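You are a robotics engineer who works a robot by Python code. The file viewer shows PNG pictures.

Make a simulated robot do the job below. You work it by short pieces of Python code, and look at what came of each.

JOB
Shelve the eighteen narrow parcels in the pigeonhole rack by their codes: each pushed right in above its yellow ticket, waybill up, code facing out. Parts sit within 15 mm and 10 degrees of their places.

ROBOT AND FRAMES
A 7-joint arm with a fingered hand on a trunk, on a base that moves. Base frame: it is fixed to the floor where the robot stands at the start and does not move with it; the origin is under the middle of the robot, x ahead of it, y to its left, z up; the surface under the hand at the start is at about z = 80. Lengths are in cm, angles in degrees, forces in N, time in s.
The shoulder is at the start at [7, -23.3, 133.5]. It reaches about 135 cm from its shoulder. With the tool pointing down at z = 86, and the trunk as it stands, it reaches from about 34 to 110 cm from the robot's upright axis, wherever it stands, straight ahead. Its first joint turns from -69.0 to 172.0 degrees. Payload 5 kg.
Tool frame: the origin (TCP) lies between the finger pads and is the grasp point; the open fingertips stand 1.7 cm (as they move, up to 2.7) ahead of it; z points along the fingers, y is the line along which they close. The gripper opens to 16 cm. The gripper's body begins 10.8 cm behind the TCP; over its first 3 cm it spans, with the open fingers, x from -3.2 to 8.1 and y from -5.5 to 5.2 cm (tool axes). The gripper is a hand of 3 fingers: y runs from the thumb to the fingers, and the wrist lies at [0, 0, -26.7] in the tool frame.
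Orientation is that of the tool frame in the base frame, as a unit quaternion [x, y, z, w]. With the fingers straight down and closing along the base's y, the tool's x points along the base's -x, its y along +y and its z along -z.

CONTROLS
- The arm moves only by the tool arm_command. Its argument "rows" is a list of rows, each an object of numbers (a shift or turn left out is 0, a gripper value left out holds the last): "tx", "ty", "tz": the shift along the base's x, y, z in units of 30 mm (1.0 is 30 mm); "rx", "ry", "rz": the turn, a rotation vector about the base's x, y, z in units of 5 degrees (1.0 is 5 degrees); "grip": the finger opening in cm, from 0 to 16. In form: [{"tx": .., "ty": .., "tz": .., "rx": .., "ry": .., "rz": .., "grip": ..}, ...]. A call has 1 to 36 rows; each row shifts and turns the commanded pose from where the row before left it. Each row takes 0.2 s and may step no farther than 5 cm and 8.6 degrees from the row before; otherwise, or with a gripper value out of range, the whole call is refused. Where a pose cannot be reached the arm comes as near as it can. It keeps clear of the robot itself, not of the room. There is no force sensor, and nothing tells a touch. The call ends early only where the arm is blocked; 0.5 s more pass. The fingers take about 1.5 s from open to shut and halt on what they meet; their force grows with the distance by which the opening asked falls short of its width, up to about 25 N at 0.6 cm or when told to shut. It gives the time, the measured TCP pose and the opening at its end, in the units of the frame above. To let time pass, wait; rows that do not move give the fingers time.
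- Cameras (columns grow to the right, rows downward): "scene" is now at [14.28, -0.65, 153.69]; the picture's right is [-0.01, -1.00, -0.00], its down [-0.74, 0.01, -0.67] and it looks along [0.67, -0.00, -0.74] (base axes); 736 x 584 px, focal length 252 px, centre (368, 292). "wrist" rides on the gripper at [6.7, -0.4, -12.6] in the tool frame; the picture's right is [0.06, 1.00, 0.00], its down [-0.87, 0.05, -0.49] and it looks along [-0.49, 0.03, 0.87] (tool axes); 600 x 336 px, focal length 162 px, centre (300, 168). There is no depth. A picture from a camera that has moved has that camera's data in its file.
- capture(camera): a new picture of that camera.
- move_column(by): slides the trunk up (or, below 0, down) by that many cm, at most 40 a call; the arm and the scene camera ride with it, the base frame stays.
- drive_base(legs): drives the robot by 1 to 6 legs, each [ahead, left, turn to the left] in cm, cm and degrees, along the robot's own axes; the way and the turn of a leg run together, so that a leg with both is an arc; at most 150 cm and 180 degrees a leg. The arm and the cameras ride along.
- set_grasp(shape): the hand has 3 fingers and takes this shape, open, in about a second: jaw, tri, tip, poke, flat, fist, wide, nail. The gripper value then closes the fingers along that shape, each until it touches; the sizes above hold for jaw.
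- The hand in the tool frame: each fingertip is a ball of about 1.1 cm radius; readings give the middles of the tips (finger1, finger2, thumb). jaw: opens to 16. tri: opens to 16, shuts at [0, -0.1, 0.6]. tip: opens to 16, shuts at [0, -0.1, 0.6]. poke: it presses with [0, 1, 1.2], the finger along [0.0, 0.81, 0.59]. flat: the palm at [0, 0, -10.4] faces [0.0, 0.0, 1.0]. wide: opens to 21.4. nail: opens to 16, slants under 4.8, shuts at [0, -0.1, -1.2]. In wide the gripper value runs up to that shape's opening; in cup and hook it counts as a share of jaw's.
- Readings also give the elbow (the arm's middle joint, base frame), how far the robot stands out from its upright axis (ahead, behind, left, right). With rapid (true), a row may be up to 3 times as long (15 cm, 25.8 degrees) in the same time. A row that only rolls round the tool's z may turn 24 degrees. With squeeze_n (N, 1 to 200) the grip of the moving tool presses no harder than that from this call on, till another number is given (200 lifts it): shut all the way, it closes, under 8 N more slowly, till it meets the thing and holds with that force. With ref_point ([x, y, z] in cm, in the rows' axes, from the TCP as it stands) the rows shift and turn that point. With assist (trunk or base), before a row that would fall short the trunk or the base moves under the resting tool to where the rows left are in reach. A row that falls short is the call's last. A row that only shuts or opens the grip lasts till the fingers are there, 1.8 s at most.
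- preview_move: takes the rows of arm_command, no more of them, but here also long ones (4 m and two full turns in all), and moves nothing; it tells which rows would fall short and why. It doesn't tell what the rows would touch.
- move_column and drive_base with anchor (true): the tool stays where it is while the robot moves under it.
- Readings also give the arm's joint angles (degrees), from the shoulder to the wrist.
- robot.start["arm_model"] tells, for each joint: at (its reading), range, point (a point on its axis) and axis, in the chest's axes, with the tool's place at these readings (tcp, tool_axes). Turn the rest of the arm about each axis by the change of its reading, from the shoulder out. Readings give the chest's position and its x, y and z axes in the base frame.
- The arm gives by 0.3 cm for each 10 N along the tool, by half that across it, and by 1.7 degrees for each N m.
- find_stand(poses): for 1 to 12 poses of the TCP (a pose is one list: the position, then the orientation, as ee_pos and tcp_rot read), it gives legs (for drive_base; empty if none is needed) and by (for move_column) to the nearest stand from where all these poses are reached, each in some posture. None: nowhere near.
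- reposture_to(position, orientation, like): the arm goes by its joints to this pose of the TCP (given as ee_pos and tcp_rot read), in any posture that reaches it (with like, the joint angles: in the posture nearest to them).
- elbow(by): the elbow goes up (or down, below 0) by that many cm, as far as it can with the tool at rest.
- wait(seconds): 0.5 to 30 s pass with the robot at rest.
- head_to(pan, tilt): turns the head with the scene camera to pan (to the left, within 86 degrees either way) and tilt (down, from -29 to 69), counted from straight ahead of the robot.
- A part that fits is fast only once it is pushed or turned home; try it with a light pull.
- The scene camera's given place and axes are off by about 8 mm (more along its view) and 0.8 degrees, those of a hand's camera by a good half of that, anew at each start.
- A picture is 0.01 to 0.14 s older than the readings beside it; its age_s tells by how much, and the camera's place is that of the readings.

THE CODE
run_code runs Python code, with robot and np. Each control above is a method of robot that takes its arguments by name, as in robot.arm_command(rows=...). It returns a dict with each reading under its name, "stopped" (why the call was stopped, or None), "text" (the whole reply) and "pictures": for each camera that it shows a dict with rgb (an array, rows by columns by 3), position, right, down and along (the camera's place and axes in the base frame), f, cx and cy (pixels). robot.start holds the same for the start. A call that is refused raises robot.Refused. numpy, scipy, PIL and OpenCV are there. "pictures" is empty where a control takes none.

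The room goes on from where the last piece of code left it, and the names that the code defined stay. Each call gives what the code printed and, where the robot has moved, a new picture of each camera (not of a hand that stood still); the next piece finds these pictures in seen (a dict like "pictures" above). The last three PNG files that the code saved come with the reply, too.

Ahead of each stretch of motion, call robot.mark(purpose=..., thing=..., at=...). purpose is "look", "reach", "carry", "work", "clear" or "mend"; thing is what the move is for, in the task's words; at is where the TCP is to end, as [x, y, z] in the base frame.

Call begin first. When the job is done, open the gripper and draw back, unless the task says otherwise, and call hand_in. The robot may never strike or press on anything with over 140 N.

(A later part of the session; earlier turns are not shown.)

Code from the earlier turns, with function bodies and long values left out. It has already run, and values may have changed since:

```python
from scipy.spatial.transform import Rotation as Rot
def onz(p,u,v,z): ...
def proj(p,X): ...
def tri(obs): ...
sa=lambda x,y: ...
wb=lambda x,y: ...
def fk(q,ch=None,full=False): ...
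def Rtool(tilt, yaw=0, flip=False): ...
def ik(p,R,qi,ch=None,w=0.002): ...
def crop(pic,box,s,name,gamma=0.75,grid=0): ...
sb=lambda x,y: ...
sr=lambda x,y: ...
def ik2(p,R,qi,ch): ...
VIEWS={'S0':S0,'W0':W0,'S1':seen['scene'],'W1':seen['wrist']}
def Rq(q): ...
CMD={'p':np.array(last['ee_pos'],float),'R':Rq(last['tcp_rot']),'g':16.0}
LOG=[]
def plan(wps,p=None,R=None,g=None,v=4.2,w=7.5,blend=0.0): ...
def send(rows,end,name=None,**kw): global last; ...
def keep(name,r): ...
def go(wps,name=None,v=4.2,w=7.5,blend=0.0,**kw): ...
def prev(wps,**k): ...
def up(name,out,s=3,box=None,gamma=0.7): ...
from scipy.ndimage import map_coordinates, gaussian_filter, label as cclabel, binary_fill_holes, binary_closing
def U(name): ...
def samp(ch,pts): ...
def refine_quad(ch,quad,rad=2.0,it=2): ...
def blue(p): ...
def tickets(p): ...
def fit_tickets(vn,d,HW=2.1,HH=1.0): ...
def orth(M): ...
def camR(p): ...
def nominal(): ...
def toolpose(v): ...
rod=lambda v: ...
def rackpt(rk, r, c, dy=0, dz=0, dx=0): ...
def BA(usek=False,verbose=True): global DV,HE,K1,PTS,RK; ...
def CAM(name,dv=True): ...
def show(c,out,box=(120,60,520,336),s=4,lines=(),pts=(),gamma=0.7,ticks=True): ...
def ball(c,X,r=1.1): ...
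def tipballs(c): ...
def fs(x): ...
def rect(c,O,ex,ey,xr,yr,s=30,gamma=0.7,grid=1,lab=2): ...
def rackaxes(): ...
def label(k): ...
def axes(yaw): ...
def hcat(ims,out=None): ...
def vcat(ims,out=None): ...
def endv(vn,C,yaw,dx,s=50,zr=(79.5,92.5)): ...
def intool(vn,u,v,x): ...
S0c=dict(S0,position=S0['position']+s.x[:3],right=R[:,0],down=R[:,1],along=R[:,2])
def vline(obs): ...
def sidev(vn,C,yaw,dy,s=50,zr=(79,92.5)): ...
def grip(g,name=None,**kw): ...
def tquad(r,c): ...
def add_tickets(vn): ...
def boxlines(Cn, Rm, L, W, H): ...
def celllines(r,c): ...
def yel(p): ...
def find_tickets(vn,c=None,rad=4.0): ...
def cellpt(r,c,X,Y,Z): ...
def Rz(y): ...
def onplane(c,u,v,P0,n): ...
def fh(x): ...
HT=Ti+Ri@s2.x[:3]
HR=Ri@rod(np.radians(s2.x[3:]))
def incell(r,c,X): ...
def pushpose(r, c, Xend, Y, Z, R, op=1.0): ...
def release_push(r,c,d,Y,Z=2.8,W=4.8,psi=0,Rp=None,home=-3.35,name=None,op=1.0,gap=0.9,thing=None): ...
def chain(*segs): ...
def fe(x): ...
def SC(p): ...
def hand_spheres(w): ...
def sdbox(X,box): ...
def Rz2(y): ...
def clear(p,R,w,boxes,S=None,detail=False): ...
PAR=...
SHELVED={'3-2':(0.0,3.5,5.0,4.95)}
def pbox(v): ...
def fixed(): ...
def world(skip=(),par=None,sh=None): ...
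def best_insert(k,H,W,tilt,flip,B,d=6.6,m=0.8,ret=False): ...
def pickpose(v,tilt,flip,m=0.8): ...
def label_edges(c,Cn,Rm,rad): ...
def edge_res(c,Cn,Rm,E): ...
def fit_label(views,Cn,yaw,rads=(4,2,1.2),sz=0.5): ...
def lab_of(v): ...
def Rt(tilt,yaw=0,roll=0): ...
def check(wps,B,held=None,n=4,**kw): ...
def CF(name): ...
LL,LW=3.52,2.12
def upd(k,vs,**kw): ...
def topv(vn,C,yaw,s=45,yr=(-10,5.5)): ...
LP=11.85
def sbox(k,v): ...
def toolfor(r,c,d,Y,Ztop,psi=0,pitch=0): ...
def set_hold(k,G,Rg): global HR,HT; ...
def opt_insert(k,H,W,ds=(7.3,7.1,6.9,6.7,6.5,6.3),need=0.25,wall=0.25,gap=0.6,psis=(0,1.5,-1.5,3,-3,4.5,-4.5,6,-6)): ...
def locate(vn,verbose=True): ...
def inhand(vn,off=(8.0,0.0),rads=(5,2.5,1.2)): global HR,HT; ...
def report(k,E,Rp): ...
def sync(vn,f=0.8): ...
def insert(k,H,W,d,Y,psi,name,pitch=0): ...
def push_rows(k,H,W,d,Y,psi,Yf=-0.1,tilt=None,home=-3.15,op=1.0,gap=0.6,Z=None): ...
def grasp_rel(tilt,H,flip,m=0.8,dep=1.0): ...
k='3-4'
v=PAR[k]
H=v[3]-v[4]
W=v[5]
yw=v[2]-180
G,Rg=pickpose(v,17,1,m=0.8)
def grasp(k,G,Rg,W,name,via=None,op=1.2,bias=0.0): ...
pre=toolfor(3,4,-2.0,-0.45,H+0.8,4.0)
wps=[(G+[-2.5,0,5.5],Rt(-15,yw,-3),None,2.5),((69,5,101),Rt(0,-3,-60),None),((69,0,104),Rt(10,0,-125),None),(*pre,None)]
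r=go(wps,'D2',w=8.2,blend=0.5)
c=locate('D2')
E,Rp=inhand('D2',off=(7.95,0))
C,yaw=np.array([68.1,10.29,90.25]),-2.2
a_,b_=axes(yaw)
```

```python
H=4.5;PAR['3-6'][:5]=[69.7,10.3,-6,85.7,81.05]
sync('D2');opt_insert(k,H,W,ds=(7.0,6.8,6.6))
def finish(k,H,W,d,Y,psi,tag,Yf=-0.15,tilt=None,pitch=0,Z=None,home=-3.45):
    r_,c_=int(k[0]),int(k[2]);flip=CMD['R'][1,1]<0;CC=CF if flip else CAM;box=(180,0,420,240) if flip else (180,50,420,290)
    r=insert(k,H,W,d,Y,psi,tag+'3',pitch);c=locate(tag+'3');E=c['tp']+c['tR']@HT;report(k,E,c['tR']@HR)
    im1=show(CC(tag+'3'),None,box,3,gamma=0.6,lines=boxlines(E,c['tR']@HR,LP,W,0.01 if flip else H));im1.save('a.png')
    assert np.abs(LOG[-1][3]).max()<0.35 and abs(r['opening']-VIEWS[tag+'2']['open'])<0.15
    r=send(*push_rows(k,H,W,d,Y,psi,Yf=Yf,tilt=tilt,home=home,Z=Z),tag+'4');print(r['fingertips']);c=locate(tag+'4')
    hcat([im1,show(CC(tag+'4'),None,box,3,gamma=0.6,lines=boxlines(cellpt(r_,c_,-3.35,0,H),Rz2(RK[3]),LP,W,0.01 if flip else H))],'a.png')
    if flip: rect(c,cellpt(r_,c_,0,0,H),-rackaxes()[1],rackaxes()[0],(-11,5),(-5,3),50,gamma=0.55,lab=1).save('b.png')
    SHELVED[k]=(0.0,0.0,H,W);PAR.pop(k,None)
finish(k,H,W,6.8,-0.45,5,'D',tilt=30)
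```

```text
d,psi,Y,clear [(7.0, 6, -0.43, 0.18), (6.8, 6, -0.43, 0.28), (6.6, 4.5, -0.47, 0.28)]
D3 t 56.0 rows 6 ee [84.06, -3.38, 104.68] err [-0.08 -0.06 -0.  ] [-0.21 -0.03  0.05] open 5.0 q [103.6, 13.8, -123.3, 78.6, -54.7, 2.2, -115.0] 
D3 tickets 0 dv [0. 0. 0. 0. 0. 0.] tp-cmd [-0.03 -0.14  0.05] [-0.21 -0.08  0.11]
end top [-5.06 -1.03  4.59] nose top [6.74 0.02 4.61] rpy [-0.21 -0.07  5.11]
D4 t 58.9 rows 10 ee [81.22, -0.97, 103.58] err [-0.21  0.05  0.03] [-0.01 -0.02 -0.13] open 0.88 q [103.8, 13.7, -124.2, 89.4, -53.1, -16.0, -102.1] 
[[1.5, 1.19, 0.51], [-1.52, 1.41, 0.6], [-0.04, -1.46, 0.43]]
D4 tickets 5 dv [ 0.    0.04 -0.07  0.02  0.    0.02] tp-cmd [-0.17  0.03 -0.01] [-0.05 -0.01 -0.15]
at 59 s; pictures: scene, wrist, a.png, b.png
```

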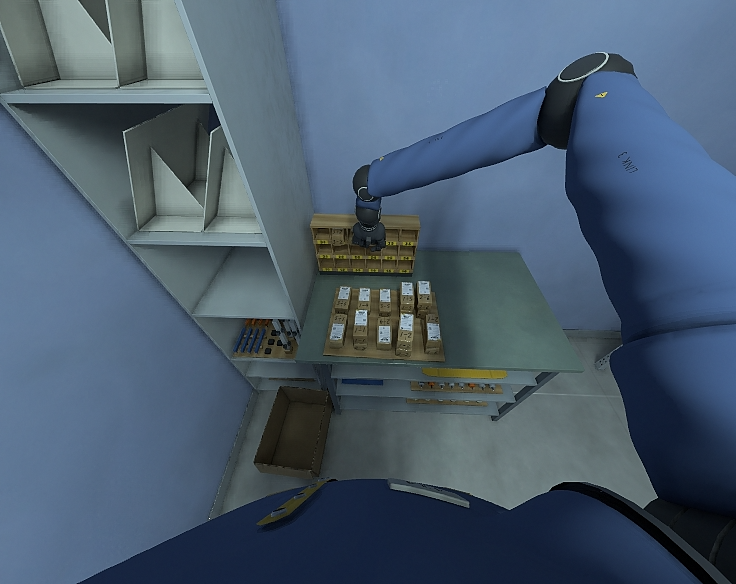

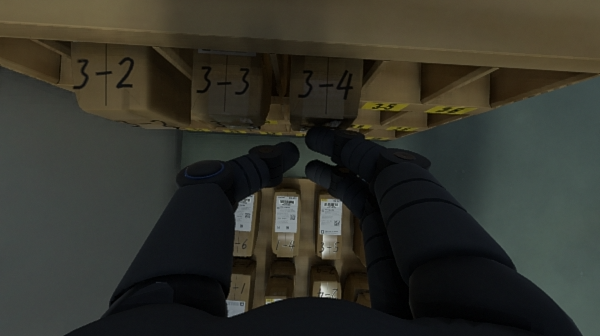

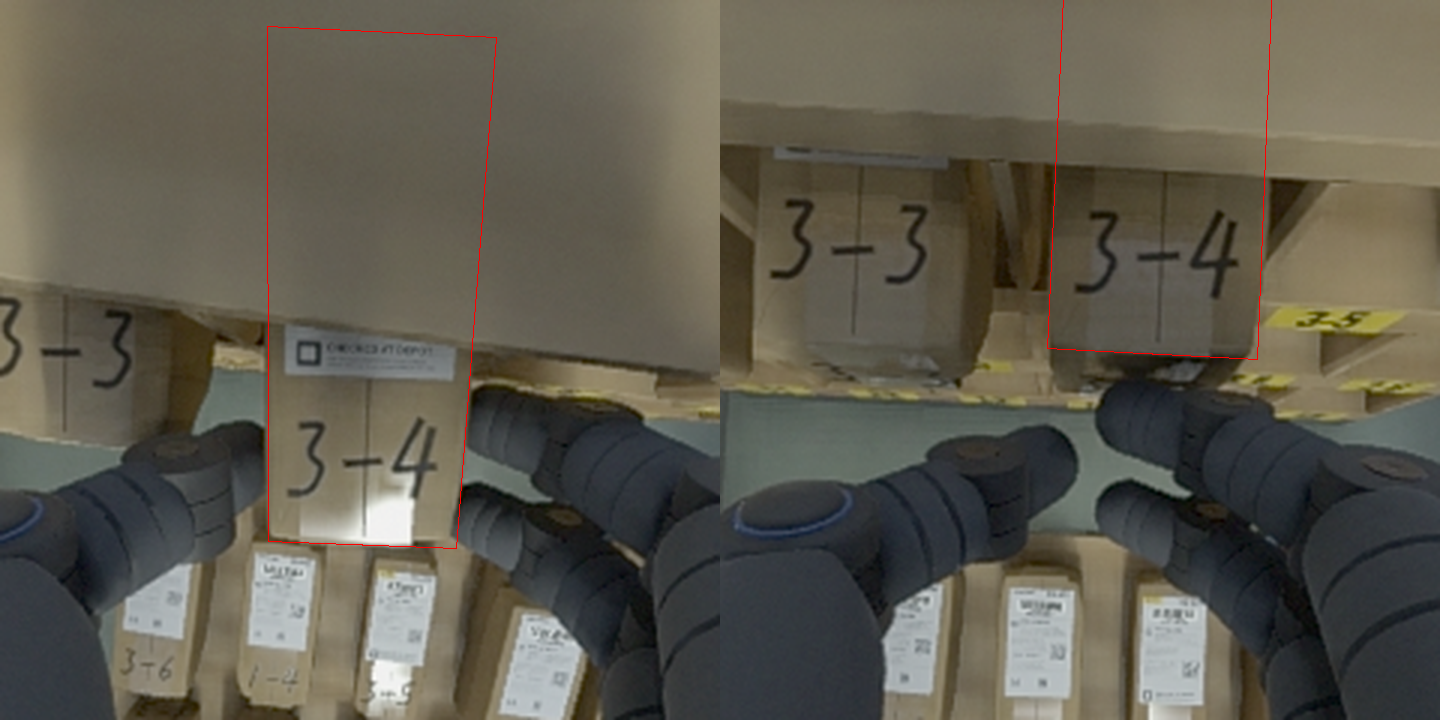

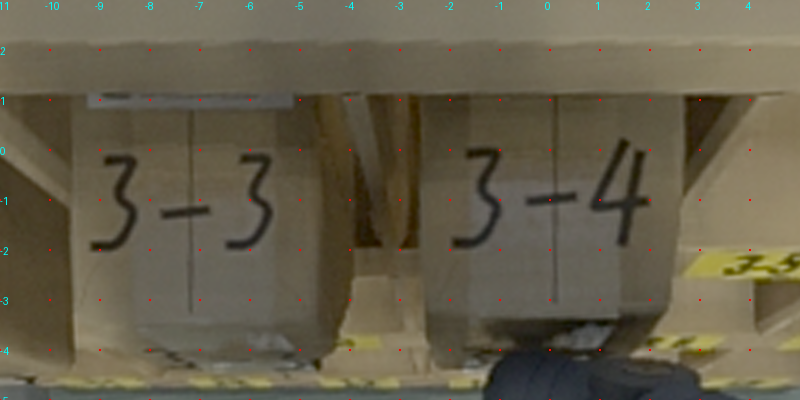

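```python
def edgept(c,u,v0,v1):
    col=c['rgb'][v0:v1,u-1:u+2].astype(float).mean(1);s=col[:,2]/(col[:,0]+1);g=np.abs(np.convolve(s,[1,1,0,-1,-1],'same'));g[:3]=0;g[-3:]=0;j=g.argmax();w=g[j-2:j+3];return (c,u+.5,v0+.5+(w@np.arange(j-2,j+3))/w.sum())
obs=[edgept(CF('C0'),10,220,250),edgept(CF('C0'),110,205,235),edgept(CF('D2'),10,265,300),edgept(CF('D2'),110,215,250),(CAM('D0'),130+25/3,40+885/3),(CAM('D0'),130+175/3,40+790/3),
 (S0c,120+203/4,100),(S0c,120+466/4,100+553/4),(S0c,120+670/4,100+990/4),(CAM('A3'),812/4,820/4),(CAM('A3'),841/4,950/4),(CAM('A1'),634/4,1037/4)]
print([(o[1],round(o[2],1)) for o in obs[:4]],vline(obs))
show(CAM('B3'),'a.png',(130,0,330,336),4,gamma=0.5,lines=[[np.array([x,y,70]),np.array([x,y,130])] for x,y in [(108,26),(108,27),(108,28)]])
show(CF('D2'),'b.png',(0,0,300,336),4,gamma=0.5)
```

```text
[(10.5, np.float64(226.6)), (110.5, np.float64(216.5)), (10.5, np.float64(281.6)), (110.5, np.float64(229.5))] (array([58.83, 28.  ]), array([-0.02, -0.01, -0.09, -0.08,  0.16, -0.07, -0.09, -0.1 , -0.4 ,  0.2 ,  0.28,  0.13]))
at 59 s; pictures: a.png, b.png
```

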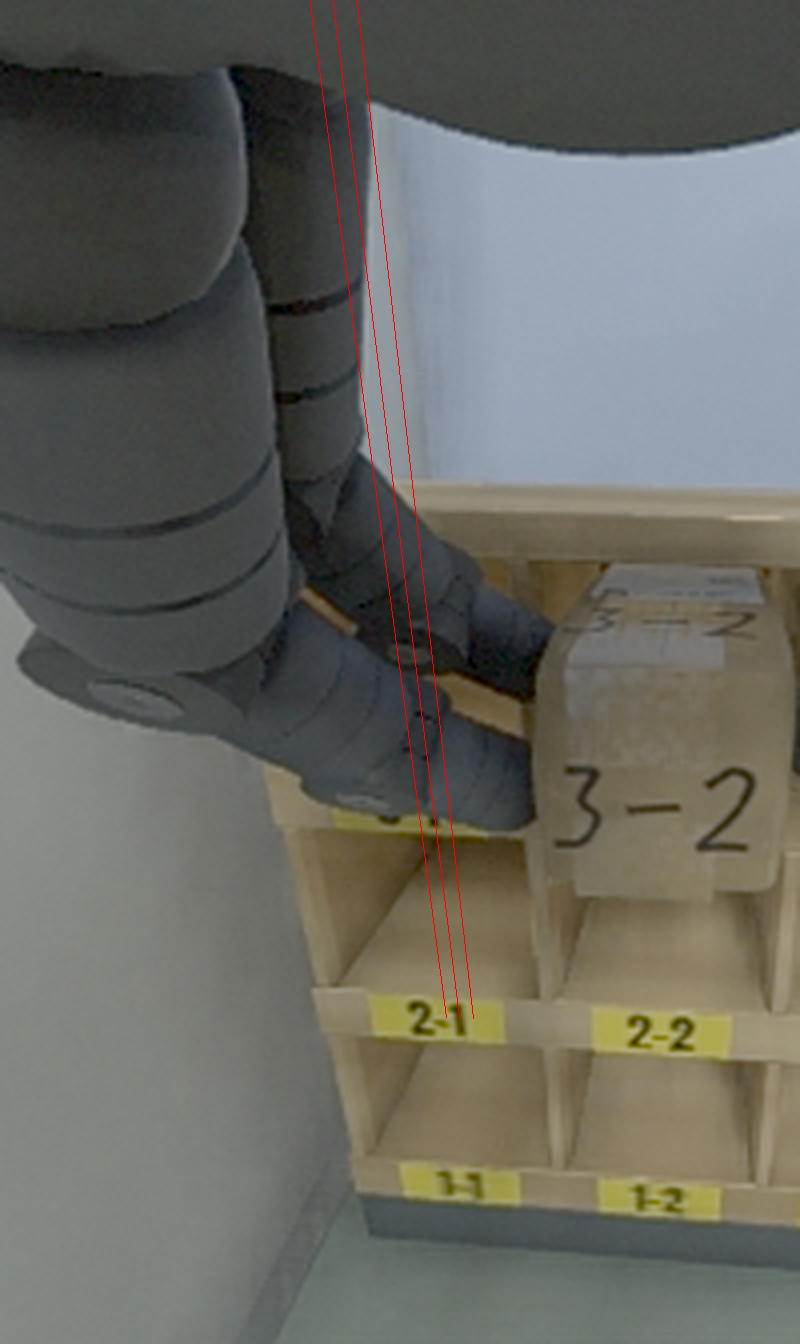

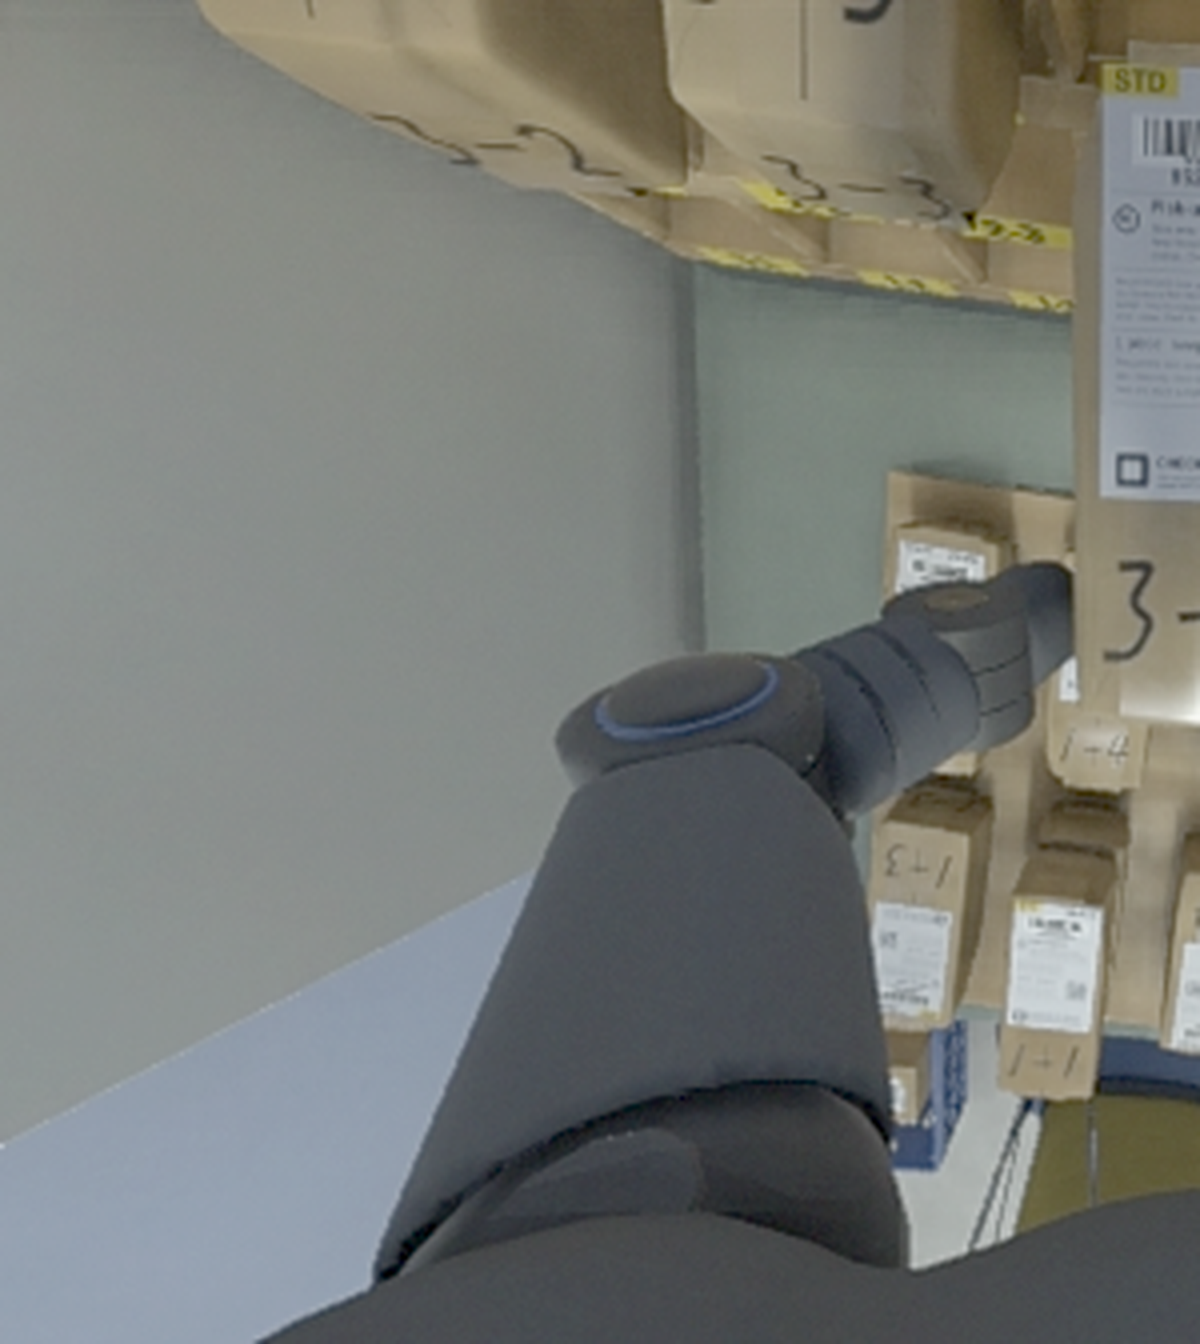

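```python
def fixed():
    return {'rack':(rackpt(RK,2,3.5,dx=4.6,dz=2.4),RK[3],np.array([4.5,22.3,13.8])),'table':(np.array([75,-25,76.05]),0,np.array([31,52,5.])),'panel':(rackpt(RK,2,3.5,dx=0.1,dy=25.75+5,dz=30),RK[3],np.array([30,5,60.]))}
def test_col1(tilt,lean,nb,d,m=0.7,H=4.5,W=5.1,flip=0,gap=0.5):
    g,Rg=grasp_rel(tilt,H,flip,m);Rg=Rot.from_euler('x',lean,degrees=True).as_matrix()@Rg
    w=W/np.cos(np.radians(lean))+gap;S=hand_spheres(w);B=world(par={},sh={'2-2':nb});best=(-9,)
    for psi in np.arange(-4,7.1,1):
        lo=-3.28+0.2+W/2/np.cos(np.radians(psi));sl=d*np.tan(np.radians(psi));a,b=max(lo,lo-sl),min(-lo,-lo-sl)
        for Y in np.linspace(a,b,9) if a<=b else []:
            Rp=Rz2(RK[3]+psi);E=cellpt(2,1,0,Y,H)+Rp[:,0]*(d-LP);dd=dict((k,x) for x,k,_ in clear(E+Rp@g,Rp@Rg,0,B,S,True))
            sc=min(dd['panel']-0.1,dd['s2-2'])
            if sc>best[0]: best=(sc,float(psi),round(float(Y),2),dd['panel'],dd['s2-2'])
    return best[1:]
for tilt in (40,50):
    for lean in (0,10):
        for nb in [(0.15,3.5,5,4.95),(-0.5,0,5,5.1)]:
            print(tilt,lean,nb[:2],[test_col1(tilt,lean,nb,d) for d in (6.4,6.7)])
```

```text
40 0 (0.15, 3.5) [(1.0, -0.06, -0.08, -0.17), (2.0, 0.09, -0.12, -0.26)]
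40 0 (-0.5, 0) [(3.0, 0.01, 0.08, -0.05), (3.0, 0.09, -0.01, -0.11)]
40 10 (0.15, 3.5) [(1.0, 0.3, 0.24, 0.14), (0.0, 0.26, 0.12, 0.02)]
40 10 (-0.5, 0) [(2.0, 0.3, 0.39, 0.29), (0.0, 0.13, 0.25, 0.17)]
50 0 (0.15, 3.5) [(3.0, 0.1, 0.05, -0.09), (3.0, 0.18, -0.04, -0.17)]
50 0 (-0.5, 0) [(3.0, 0.01, 0.14, 0.06), (1.0, -0.18, 0.06, -0.03)]
50 10 (0.15, 3.5) [(2.0, 0.3, 0.26, 0.18), (2.0, 0.29, 0.26, 0.03)]
50 10 (-0.5, 0) [(2.0, 0.1, 0.47, 0.27), (2.0, 0.19, 0.37, 0.19)]
at 59 s; pictures: none, as the robot has not moved
```

```python
def hover(k,tilt,flip,name,mids=(),back=4.5,m=0.8,up=5.0,op=1.3,w=8.0,tz=0.2,Rh=None):
    v=PAR[k];G,Rg=pickpose(v,tilt,flip,m);a,b=axes(v[2]);ex,ey=rackaxes()
    wps=([(CMD['p']-back*ex+[0,0,1.0],None,2.0)] if back else [])+list(mids)+[(G-1.5*a+[0,0,up],Rg if Rh is None else Rh,v[5]+op)]
    check(wps,world(),w=w,blend=0.5);t=robot.preview_move(rows=plan(wps,w=w,blend=0.5)[0][:36])['text'];assert 'every row' in t,t
    robot.mark(purpose="reach",thing="parcel "+k,at=G.tolist())
    r=go(wps,name,w=w,blend=0.5);locate(name);upd(k,[name],sz=tz);sync(name,0.5)
    CC=CF if CMD['R'][0,0]*0+CMD['R'][1,1]<0 else CAM
    hcat([show(CC(name),None,(130,0,470,336),3,gamma=0.6),topv(name,*lab_of(v),s=55)],'a.png')
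upd('3-6',['D3','D4'],sz=0.5)
k='1-1';hover(k,40,1,'E0',mids=[((60,1,99),Rtool(38,-2.4,1),5.0)])
```

```text
3-6 Traceback (most recent call last):
  File "code49", line 10, in <module>
    upd('3-6',['D3','D4'],sz=0.5)
    ~~~^^^^^^^^^^^^^^^^^^^^^^^^^^
  File "code37", line 9, in upd
    print(k,end=' ');Cn,yw=fit_label(vs,*lab_of(PAR[k]),**kw);ce=Cn-2.0*Rz2(yw)[:,0];PAR[k][:4]=[float(ce[0]),float(ce[1]),float(yw),float(Cn[2])];return Cn,yw
                           ~~~~~~~~~^^^^^^^^^^^^^^^^^^^^^^^^^
  File "code35", line 29, in fit_label
    s=least_squares(f,x,loss='cauchy');x=s.x
  File "code35", line 28, in <lambda>
    f=lambda x:np.r_[np.concatenate([edge_res(c,x[:3],Rz2(x[3]),E) for c,E in zip(cs,Es) if len(E)>3])/0.4,(x[2]-x0[2])/sz]
                     ~~~~~~~~~~~~~~^^^^^^^^^^^^^^^^^^^^^^^^^^^^^^^^^^^^^^^^^^^^^^^^^^^^^^^^^^^^^^^^^^^
ValueError: need at least one array to concatenate
at 59 s; pictures: none, as the robot has not moved
```

```python
def coarse(c,Cn,yaw,rng=1.6,yr=8):
    a=c['rgb'].astype(float);Wh=gaussian_filter(np.clip(a[...,2]-0.75*a[...,0],0,None)*(a.sum(2)>150),0.7)
    def ring(dx): return np.array([[x,s*(LW+dx),0] for x in np.linspace(-3.2,2.6,9) for s in (1,-1)]+[[s*(LL+dx),y,0] for y in np.linspace(-1.8,0.6,6) for s in (1,-1)])
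    g=np.arange(-rng,rng+.01,0.15);D=np.stack(list(np.meshgrid(g,g))+[np.zeros((len(g),len(g)))],-1);best=(-1e9,)
    for dy in np.arange(-yr,yr+.1,1.5):
        R=Rz2(yaw+dy);S=(samp(Wh,proj(c,Cn+D[:,:,None]+ring(-0.25)@R.T))-samp(Wh,proj(c,Cn+D[:,:,None]+ring(0.25)@R.T))).mean(-1)
        j=np.unravel_index(S.argmax(),S.shape)
        if S[j]>best[0]: best=(S[j],Cn+D[j],yaw+dy)
    return best[1],best[2]
def upd(k,vs,co=False,**kw):
    Cn,yw=lab_of(PAR[k]);print(k,end=' ')
    try:
        if co: Cn,yw=coarse(CAM(vs[0]) if isinstance(vs[0],str) else vs[0],Cn,yw)
        Cn,yw=fit_label(vs,Cn,yw,**kw)
    except ValueError: print('not found');return None
    ce=Cn-2.0*Rz2(yw)[:,0];PAR[k][:4]=[float(ce[0]),float(ce[1]),float(yw),float(Cn[2])];return Cn,yw
print(PAR['3-6']);upd('3-6',[SC(VIEWS['S3'])],co=True,sz=0.01)
upd('1-3',[SC(VIEWS['S3'])],co=True,sz=0.01);upd('1-3',['D2','C0','C2'],co=True,sz=0.5)
k='1-1';hover(k,40,1,'E0',mids=[((60,1,99),Rtool(38,-2.4,1),5.0)])
```

```text
[69.7, 10.3, -6, 85.7, 81.05, 5.0]
3-6 label [71.99 10.3  85.7  -6.01] pts [40] med res [0.1]
1-3 label [ 52.11  11.66  86.2  174.73] pts [45] med res [0.18]
1-3 label [ 52.15  11.52  85.95 174.3 ] pts [35, 23, 23] med res [0.14, 0.14, 0.25]
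rows 11 clearance [((0.48, 0), 's3-4'), ((1.76, 10), '1-1'), ((2.11, 0), 's3-3'), ((3.88, 0), 'rack'), ((5.6, 10), '2-4'), ((5.7, 10), '2-5')]
E0 t 62.2 rows 11 ee [47.5, 2.88, 93.75] err [-0.15  0.11  0.05] [-0.03  0.23 -0.16] open 6.23 q [99.1, -5.4, -134.4, 124.5, -76.7, -46.6, -40.9] 
E0 tickets 0 dv [0. 0. 0. 0. 0. 0.] tp-cmd [-0.12  0.03  0.01] [-0.07  0.16 -0.23]
1-1 label [55.57  2.38 90.26 -2.41] pts [48] med res [0.08]
at 62 s; pictures: scene, wrist, a.png
```

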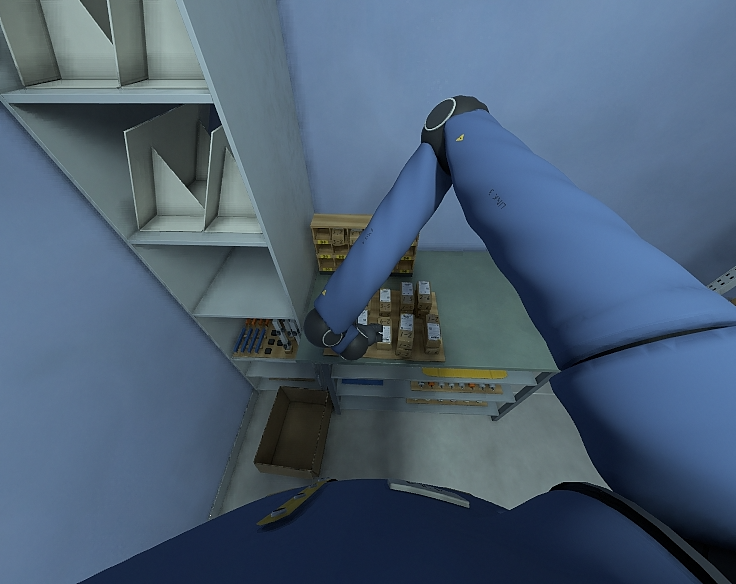

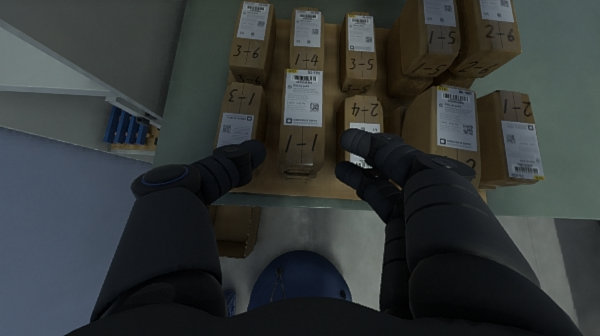

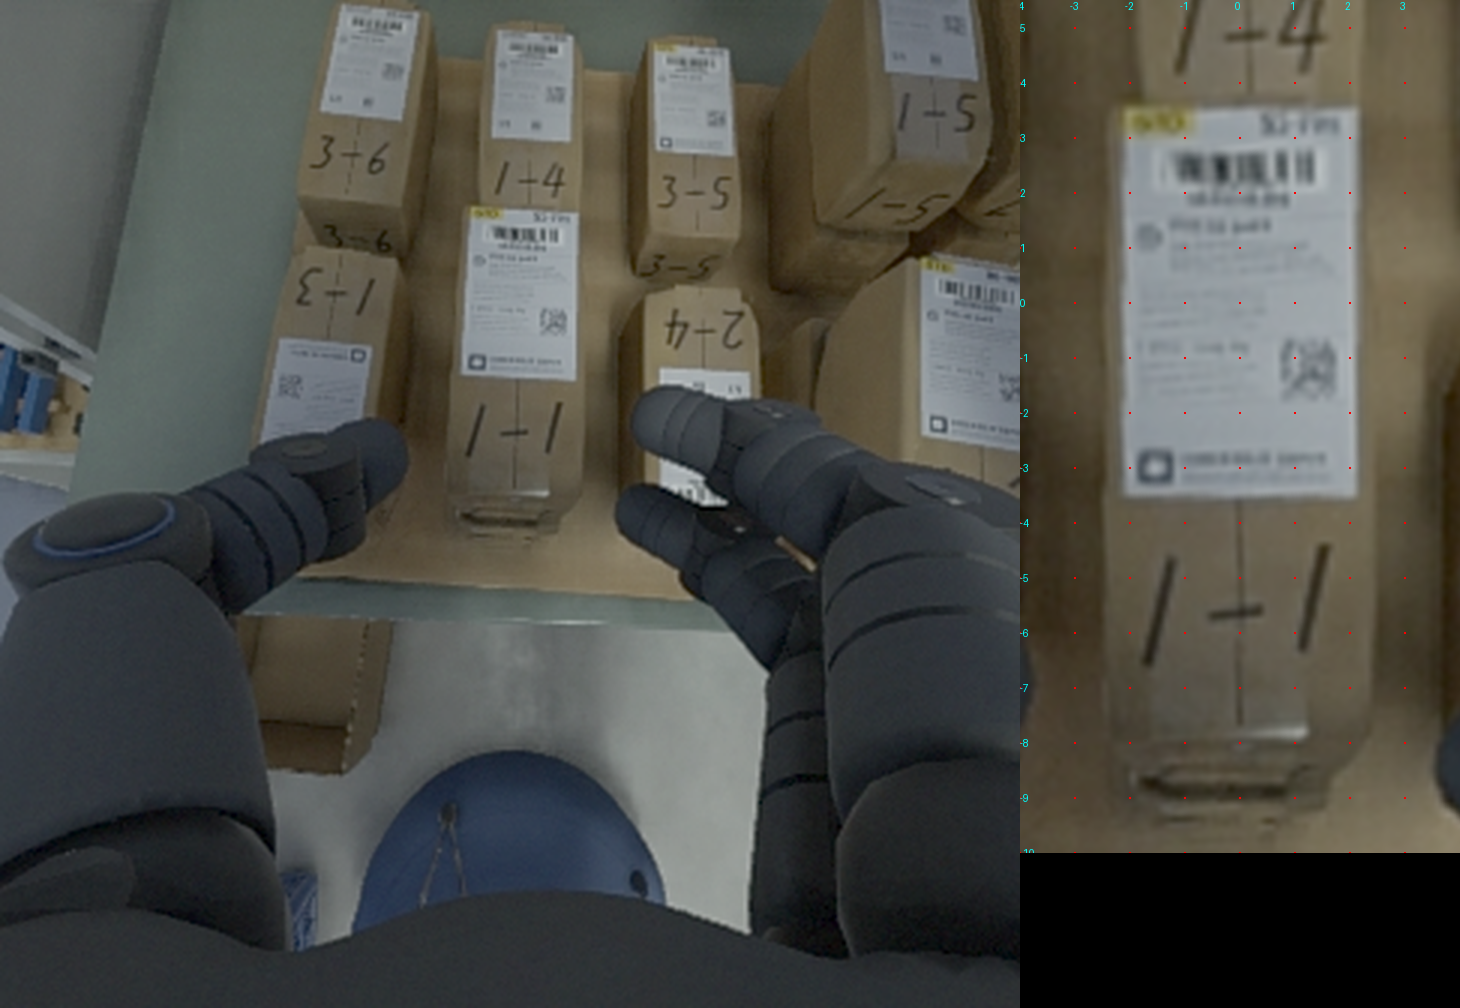

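```python
LO=1.93
for v in PAR.values():
    a=Rz2(v[2])[:,0];v[0]+=0.07*a[0];v[1]+=0.07*a[1]
def lab_of(v): return np.array([v[0],v[1],v[3]])+LO*Rz2(v[2])[:,0],v[2]
def upd(k,vs,co=False,**kw):
    Cn,yw=lab_of(PAR[k]);print(k,end=' ')
    try:
        if co: Cn,yw=coarse(CAM(vs[0]) if isinstance(vs[0],str) else vs[0],Cn,yw)
        Cn,yw=fit_label(vs,Cn,yw,**kw)
    except ValueError: print('not found');return None
    ce=Cn-LO*Rz2(yw)[:,0];PAR[k][:4]=[float(ce[0]),float(ce[1]),float(yw),float(Cn[2])];return Cn,yw
upd('3-6',['E0'],co=True,sz=1);upd('1-3',['E0','D2'],sz=1);upd('1-4',['E0','C2'],sz=1)
def check_rows(rows,B,held=None,n=4,p=None,R=None):
    p=CMD['p'].copy() if p is None else np.array(p);R=CMD['R'].copy() if R is None else R;worst={}
    for i,rw in enumerate(rows):
        for j in range(n):
            p=p+3*np.array([rw.get(x,0) for x in ('tx','ty','tz')])/n;R=rod(np.radians(5*np.array([rw.get(x,0) for x in ('rx','ry','rz')])/n))@R
            S=hand_spheres(rw['grip'] if held is None else held[2]);X=p+S[:,:3]@R.T;rad=S[:,3]
            if held is not None:
                T,Rh,W,H=held;g=np.array([[x,y,z] for x in (0,3,6,9,11.85) for y in (-W/2,0,W/2) for z in (0,-H/2,-H)]);Xp=p+(T+g@Rh.T)@R.T
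            for k,b in B.items():
                d=(sdbox(X,b)-rad).min()
                if d<worst.get(k,(9,))[0]: worst[k]=(round(float(d),2),i)
                if held is not None:
                    d=sdbox(Xp,b).min()
                    if d<worst.get('P'+k,(9,))[0]: worst['P'+k]=(round(float(d),2),i)
    print('rows',len(rows),'clearance',sorted([(v,k) for k,v in worst.items()])[:6]);return worst
def carry(k,H,W,psi,Y,name,mids=(),lift=None,pitch=0,w=7.5,dz=0.0,low=None):
    r_,c_=int(k[0]),int(k[2]);pre=toolfor(r_,c_,-1.8,Y,H+min(0.75,(6-H)/2)+0.1+dz,psi,pitch)
    wps=[(CMD['p']+([0,0,5] if lift is None else lift),None,None,2.5)]+list(mids)+[(*pre,None,3.2)]
    rows,end=plan(wps,w=w,blend=0.5);ws=check_rows(rows,world(skip=(k,)),held=(HT,HR,W,H))
    assert all(d>0.25 or i<=1 for d,i in ws.values()),ws
    t=robot.preview_move(rows=rows[:36])['text'];assert 'every row' in t,t
    robot.mark(purpose="carry",thing="parcel "+k,at=toolfor(r_,c_,6.8,Y,H,psi)[0].tolist())
    r=send(rows,end,name);print(r['fingertips']);locate(name);E,Rp=inhand(name,off=(7.93,0));report(k,E,Rp);sync(name)
    flip=CMD['R'][1,1]<0
    show((CF if flip else CAM)(name),'a.png',(150,0,450,336),4,gamma=0.6,lines=boxlines(E,Rp,LP,W,0.01 if flip else H)+celllines(r_,c_))
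v=PAR[k];v[5]=4.85;W=v[5];H=v[3]-v[4]
G,Rg=pickpose(v,40,1,m=0.8);set_hold(k,G,Rg);opt_insert(k,H,W,need=0.9,gap=0.7)
r=grasp(k,G,Rg,W,'E1')
carry(k,H,W,5.5,-0.5,'E2',lift=[1,0,3],mids=[((62,14,93.5),Rtool(40,2,1),None),((70,17.3,90.5),Rtool(40,3,1),None)])
upd('2-5',['E2'],co=True,sz=1)
```

```text
3-6 label [72.07  9.94 85.59 -5.93] pts [44] med res [0.08]
1-3 label [ 52.19  11.46  86.02 174.58] pts [30, 35] med res [0.07, 0.12]
1-4 label [71.55  1.3  85.03 -2.57] pts [48, 48] med res [0.13, 0.13]
d,psi,Y,clear [(7.3, 1.5, -0.6, 0.37), (7.1, 3, -0.6, 0.55), (6.9, 4.5, -0.49, 0.65), (6.7, 4.5, -0.6, 0.78), (6.5, 6, -0.51, 0.91), (6.3, 6, -0.5, 0.93)]
E1 t 65.0 rows 5 ee [49.36, 2.55, 88.73] err [ 0.14 -0.1  -0.  ] [-0.14  0.23 -0.2 ] open 4.69 q [94.9, -3.9, -136.7, 119.3, -72.3, -50.0, -47.5] 
[[1.54, 3.39, 0.59], [-1.5, 3.36, 0.59], [-0.04, -3.4, 0.39]]
rows 11 clearance [((0.21, 0), 'P2-5'), ((1.0, 0), '2-5'), ((1.66, 10), 'Prack'), ((1.73, 0), '2-4'), ((1.78, 10), 'panel'), ((1.85, 10), '3-6')]
E2 t 67.8 rows 11 ee [76.46, 18.08, 88.96] err [0.18 0.05 0.15] [ 0.1  -0.02  0.07] open 4.7 q [90.3, -3.0, -126.5, 80.9, -48.1, -34.3, -98.8] 
[[1.54, 3.39, 0.59], [-1.5, 3.36, 0.59], [-0.04, -3.4, 0.39]]
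E2 tickets 5 dv [-0.08  0.01 -0.06 -0.    0.   -0.02] tp-cmd [ 0.08 -0.02  0.06] [0.07 0.02 0.04]
in hand: change [ 0.07 -0.12  0.01 -0.07  0.76  0.56] pts 48 res 0.1
end top [-13.43  -1.94   5.38] nose top [-1.64 -0.68  5.22] rpy [0.01 0.78 6.11]
2-5 not found
at 68 s; pictures: scene, wrist, a.png
```

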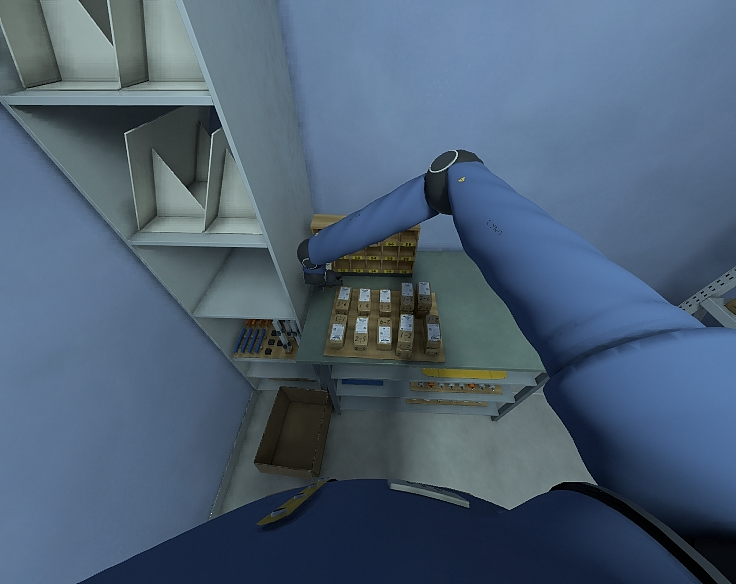

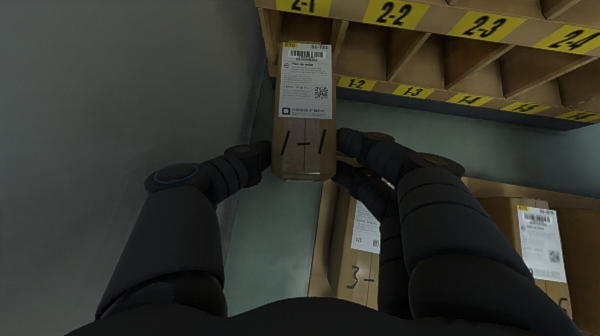

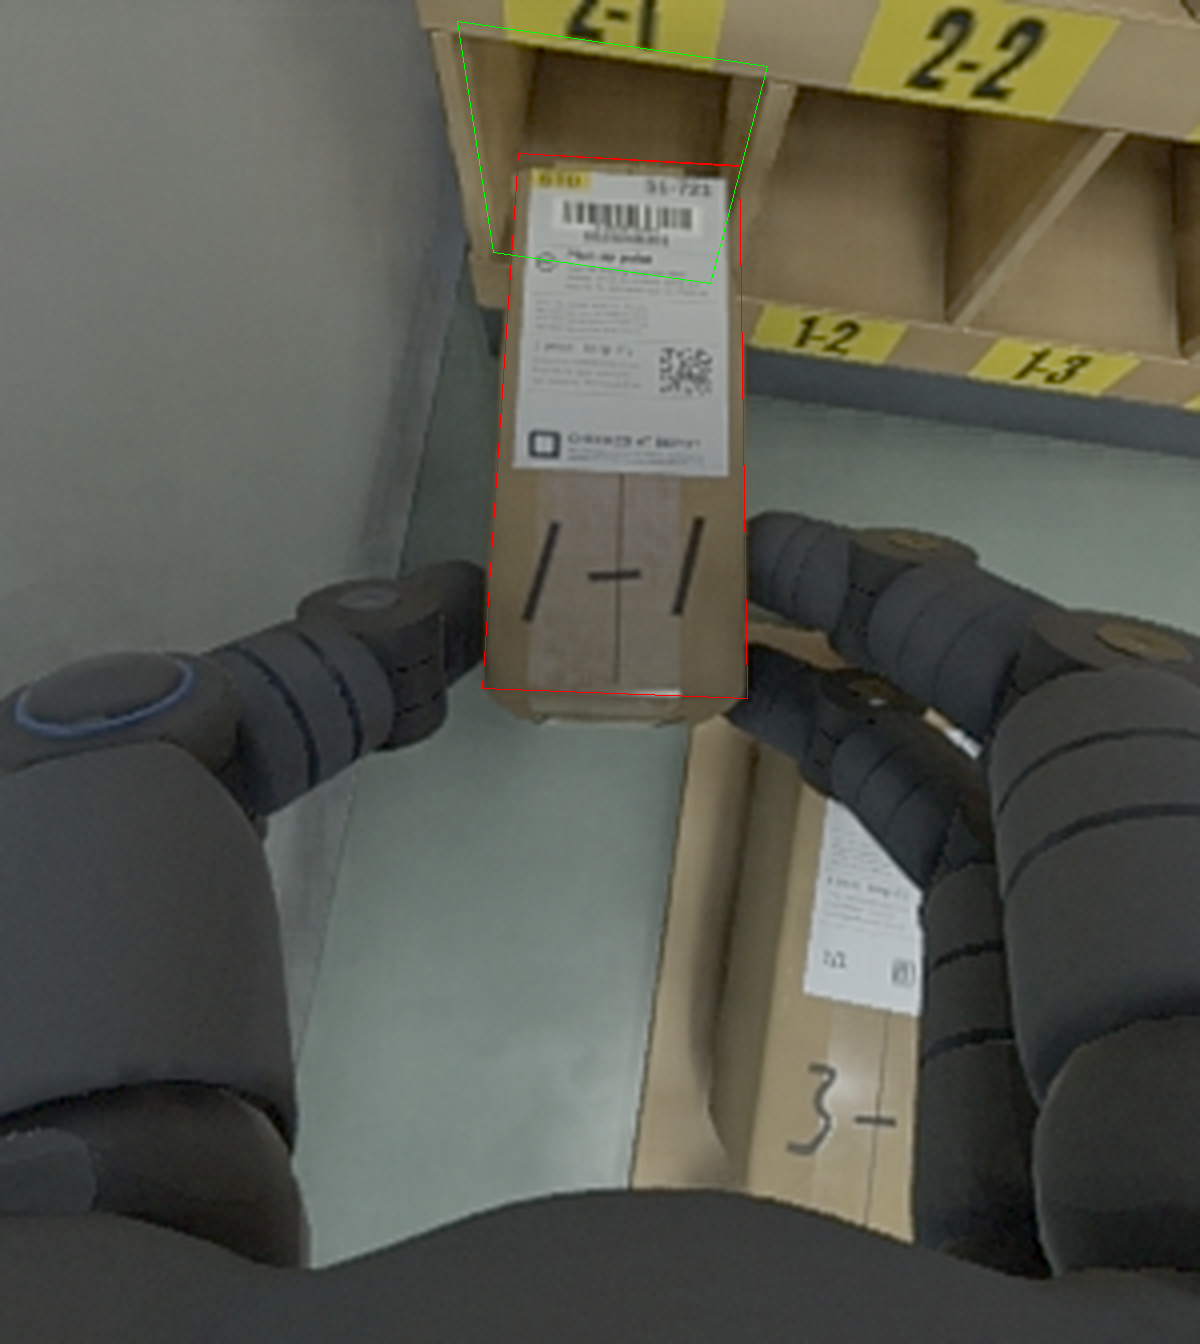

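```python
def insert_wps(k,H,W,d,Y,psi,pitch=0,dz=0):
    r,c=int(k[0]),int(k[2]);up=min(0.75,(6.0-H)/2)
    return [(*toolfor(r,c,-0.3,Y,H+up+dz,psi,pitch),None,2.0),(*toolfor(r,c,d-1.6,Y,H+up*0.8,psi),None,2.2),(*toolfor(r,c,d,Y,H+0.05,psi),None,1.2)]
def push_rows(k,H,W,d,Y,psi,Yf=-0.1,tilt=None,home=-3.45,op=1.0,gap=0.6,Z=None,hyaw=0,p=None,R=None,dyc=0.0):
    r,c=int(k[0]),int(k[2]);p=CMD['p'] if p is None else p;R=CMD['R'] if R is None else R;a,_=axes(RK[3]+psi);Z=min(2.8,H-1.3) if Z is None else Z
    flip=R[1,1]<0;Rp=Rtool(40 if tilt is None else tilt,RK[3]+hyaw,flip)
    Yt=Y-(LP-d)*np.sin(np.radians(psi));Xe=d-LP
    front=max((p+R@[s*1.5,W/2+1.3,0.6]-cellpt(r,c,Xe,Yt,0))@a for s in (1,-1))+1.0
    pre=pushpose(r,c,Xe-0.65,Yt+dyc,Z,Rp,op);mid=pushpose(r,c,Xe-0.2,Yt+dyc,Z,Rp,op);fin=pushpose(r,c,home,Yf+dyc,Z,Rp,op)
    r1,e=plan([(p-a*(front+0.7),R,None,2.6)],p,R,W+gap);r2,end=plan([(pre,Rp,op,2.0),(mid,Rp,op,1.0),(fin,Rp,op,0.9)],*e)
    return [dict(grip=float(W+gap))]+r1+r2,end
def finish(k,H,W,d,Y,psi,tag,pitch=0,dz=0,minc=0.1,dry=False,**kw):
    r_,c_=int(k[0]),int(k[2]);flip=CMD['R'][1,1]<0;CC=CF if flip else CAM;box=(180,0,420,240) if flip else (180,50,420,290)
    rows,end=plan(insert_wps(k,H,W,d,Y,psi,pitch,dz));B=world(skip=(k,))
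    w1=check_rows(rows,B,held=(HT,HR,W-0.15,H));w1.pop('Prack',None)
    rows2,end2=push_rows(k,H,W,d,Y,psi,p=end[0],R=end[1],**kw);w2=check_rows(rows2,B,p=end[0],R=end[1])
    if dry: return
    assert min(v[0] for v in list(w1.values())+list(w2.values()))>=minc
    t=robot.preview_move(rows=rows+rows2)['text'];assert 'every row' in t,t
    robot.mark(purpose="carry",thing="parcel "+k,at=end[0].tolist())
    r=send(rows,end,tag+'3');c=locate(tag+'3');E=c['tp']+c['tR']@HT;report(k,E,c['tR']@HR)
    im1=show(CC(tag+'3'),None,box,3,gamma=0.6,lines=boxlines(E,c['tR']@HR,LP,W,0.01 if flip else H));im1.save('a.png')
    assert np.abs(LOG[-1][3]).max()<0.4 and abs(r['opening']-VIEWS[tag+'2']['open'])<0.15
    robot.mark(purpose="work",thing="parcel "+k,at=end2[0].tolist())
    r=send(rows2,end2,tag+'4');print(r['fingertips']);c=locate(tag+'4')
    hcat([im1,show(CC(tag+'4'),None,box,3,gamma=0.6,lines=boxlines(cellpt(r_,c_,-3.35,0,H),Rz2(RK[3]),LP,W,0.01 if flip else H))],'a.png')
    if flip: rect(c,cellpt(r_,c_,0,0,H),-rackaxes()[1],rackaxes()[0],(-11,5),(-5,3),50,gamma=0.55,lab=1).save('b.png')
    SHELVED[k]=(0.0,0.0,H,W);PAR.pop(k,None)
finish(k,H,W,6.9,-0.52,5,'E',dry=True,hyaw=12,op=0.6,Yf=-0.1,dyc=-0.1)
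```

```text
rows 6 clearance [((-4.32, 3), 'Prack'), ((0.74, 5), 'rack'), ((0.81, 5), 'panel'), ((1.92, 0), '3-6'), ((3.37, 0), 'P3-6'), ((3.74, 5), 's3-2')]
rows 10 clearance [((0.64, 0), 'panel'), ((0.71, 0), 'rack'), ((2.13, 3), '3-6'), ((3.74, 0), 's3-2'), ((3.85, 7), 'table'), ((7.75, 0), 's3-3')]
at 68 s; pictures: none, as the robot has not moved
```

```python
finish(k,H,W,6.9,-0.52,5,'E',hyaw=12,op=0.6,Yf=-0.1,dyc=-0.1)
```

```text
rows 6 clearance [((-4.32, 3), 'Prack'), ((0.74, 5), 'rack'), ((0.81, 5), 'panel'), ((1.92, 0), '3-6'), ((3.37, 0), 'P3-6'), ((3.74, 5), 's3-2')]
rows 10 clearance [((0.64, 0), 'panel'), ((0.71, 0), 'rack'), ((2.13, 3), '3-6'), ((3.74, 0), 's3-2'), ((3.85, 7), 'table'), ((7.75, 0), 's3-3')]
E3 t 69.3 rows 6 ee [84.98, 18.8, 88.13] err [0.06 0.2  0.11] [-0.02  0.01 -0.1 ] open 4.7 q [86.8, -4.4, -124.4, 67.1, -44.4, -29.6, -109.0] 
E3 tickets 5 dv [-0.12  0.   -0.06 -0.01 -0.03  0.1 ] tp-cmd [-0.08  0.12  0.1 ] [-0.04  0.01  0.06]
end top [-5.01 -0.84  4.61] nose top [6.79 0.21 4.61] rpy [-0.04  0.01  5.06]
E4 t 72.4 rows 10 ee [82.2, 20.31, 87.28] err [ 0.02  0.07 -0.03] [-0.01  0.11 -0.11] open 0.47 q [87.8, -3.3, -126.2, 71.7, -39.5, -29.0, -113.9] 
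[[1.5, 0.75, 0.38], [-1.58, 0.83, 0.4], [0.09, -0.56, 0.13]]
E4 tickets 5 dv [-0.1   0.01 -0.03  0.04 -0.01  0.01] tp-cmd [-0.08  0.02 -0.07] [-0.04 -0.01 -0.11]
at 73 s; pictures: scene, wrist, a.png, b.png
```

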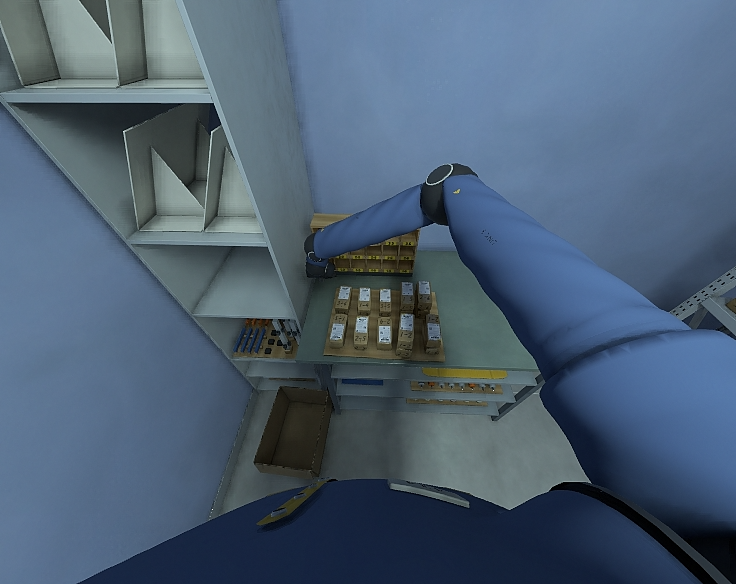

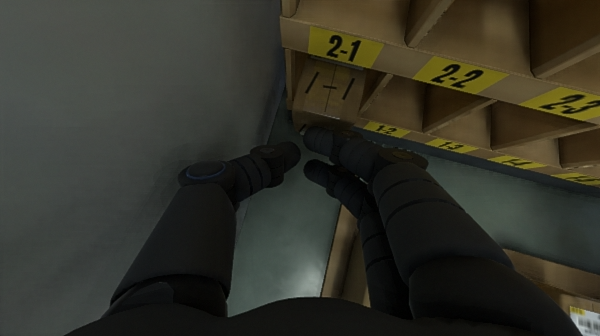

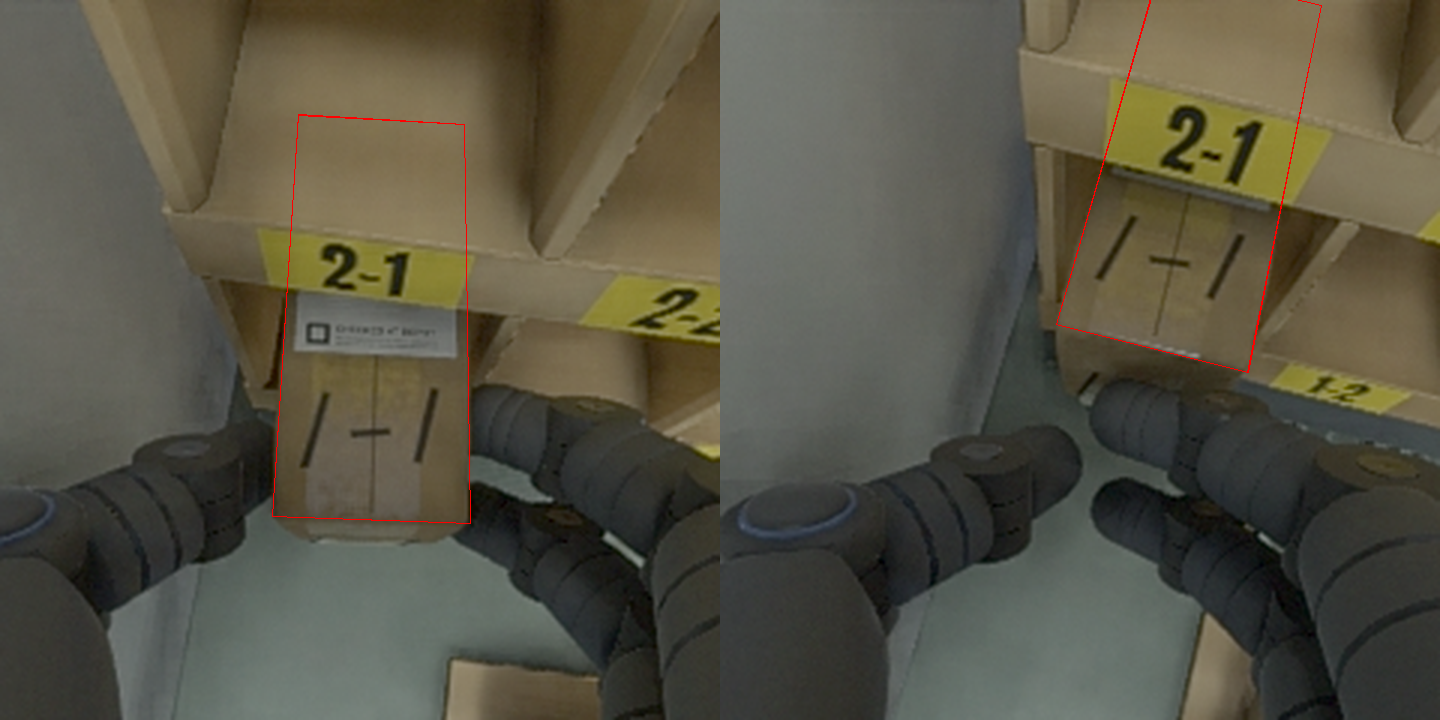

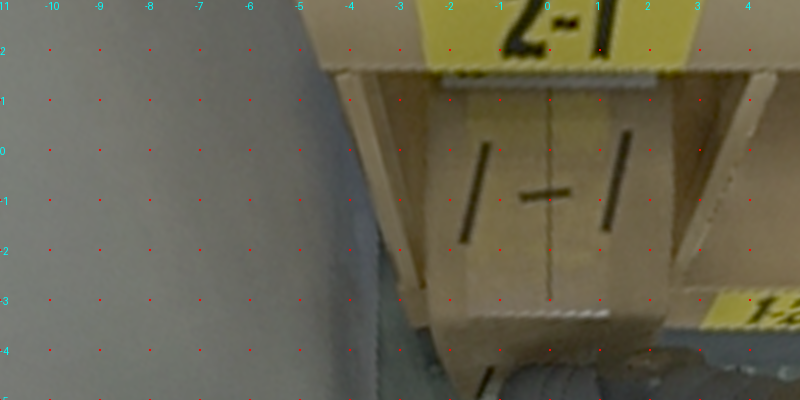

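```python
upd('2-5',[SC(seen['scene'])],co=True,sz=0.01);upd('1-2',['E0','A2'],sz=1);upd('2-1',['E0','A2','C0'],sz=1)
k='1-2';hover(k,40,1,'F0',back=0,mids=[(CMD['p']+[-5,-1.5,2.5],None,2.0),((62,3,97),Rtool(39,-2,1),5.0)])
```

```text
2-5 label [55.33  2.63 85.8  -4.17] pts [46] med res [0.21]
1-2 label [ 52.65 -13.91  91.41  -9.08] pts [46, 48] med res [0.16, 0.25]
2-1 label [ 49.79 -23.7   89.26 174.38] pts [34, 34, 12] med res [0.15, 0.46, 0.12]
rows 14 clearance [((0.44, 0), 's1-1'), ((1.02, 0), 'panel'), ((1.26, 12), '1-2'), ((3.25, 2), '3-6'), ((3.84, 0), 'rack'), ((4.01, 0), 'table')]
F0 t 75.9 rows 14 ee [44.84, -12.69, 94.86] err [-0.06 -0.02 -0.02] [ 0.13 -0.15 -0.02] open 6.4 q [101.1, 2.2, -144.4, 134.8, -77.5, -54.2, -30.6] 
F0 tickets 0 dv [0. 0. 0. 0. 0. 0.] tp-cmd [ 0.01 -0.08 -0.04] [ 0.09 -0.14  0.02]
1-2 label [ 52.65 -14.14  91.23  -9.08] pts [48] med res [0.09]
at 76 s; pictures: scene, wrist, a.png
```

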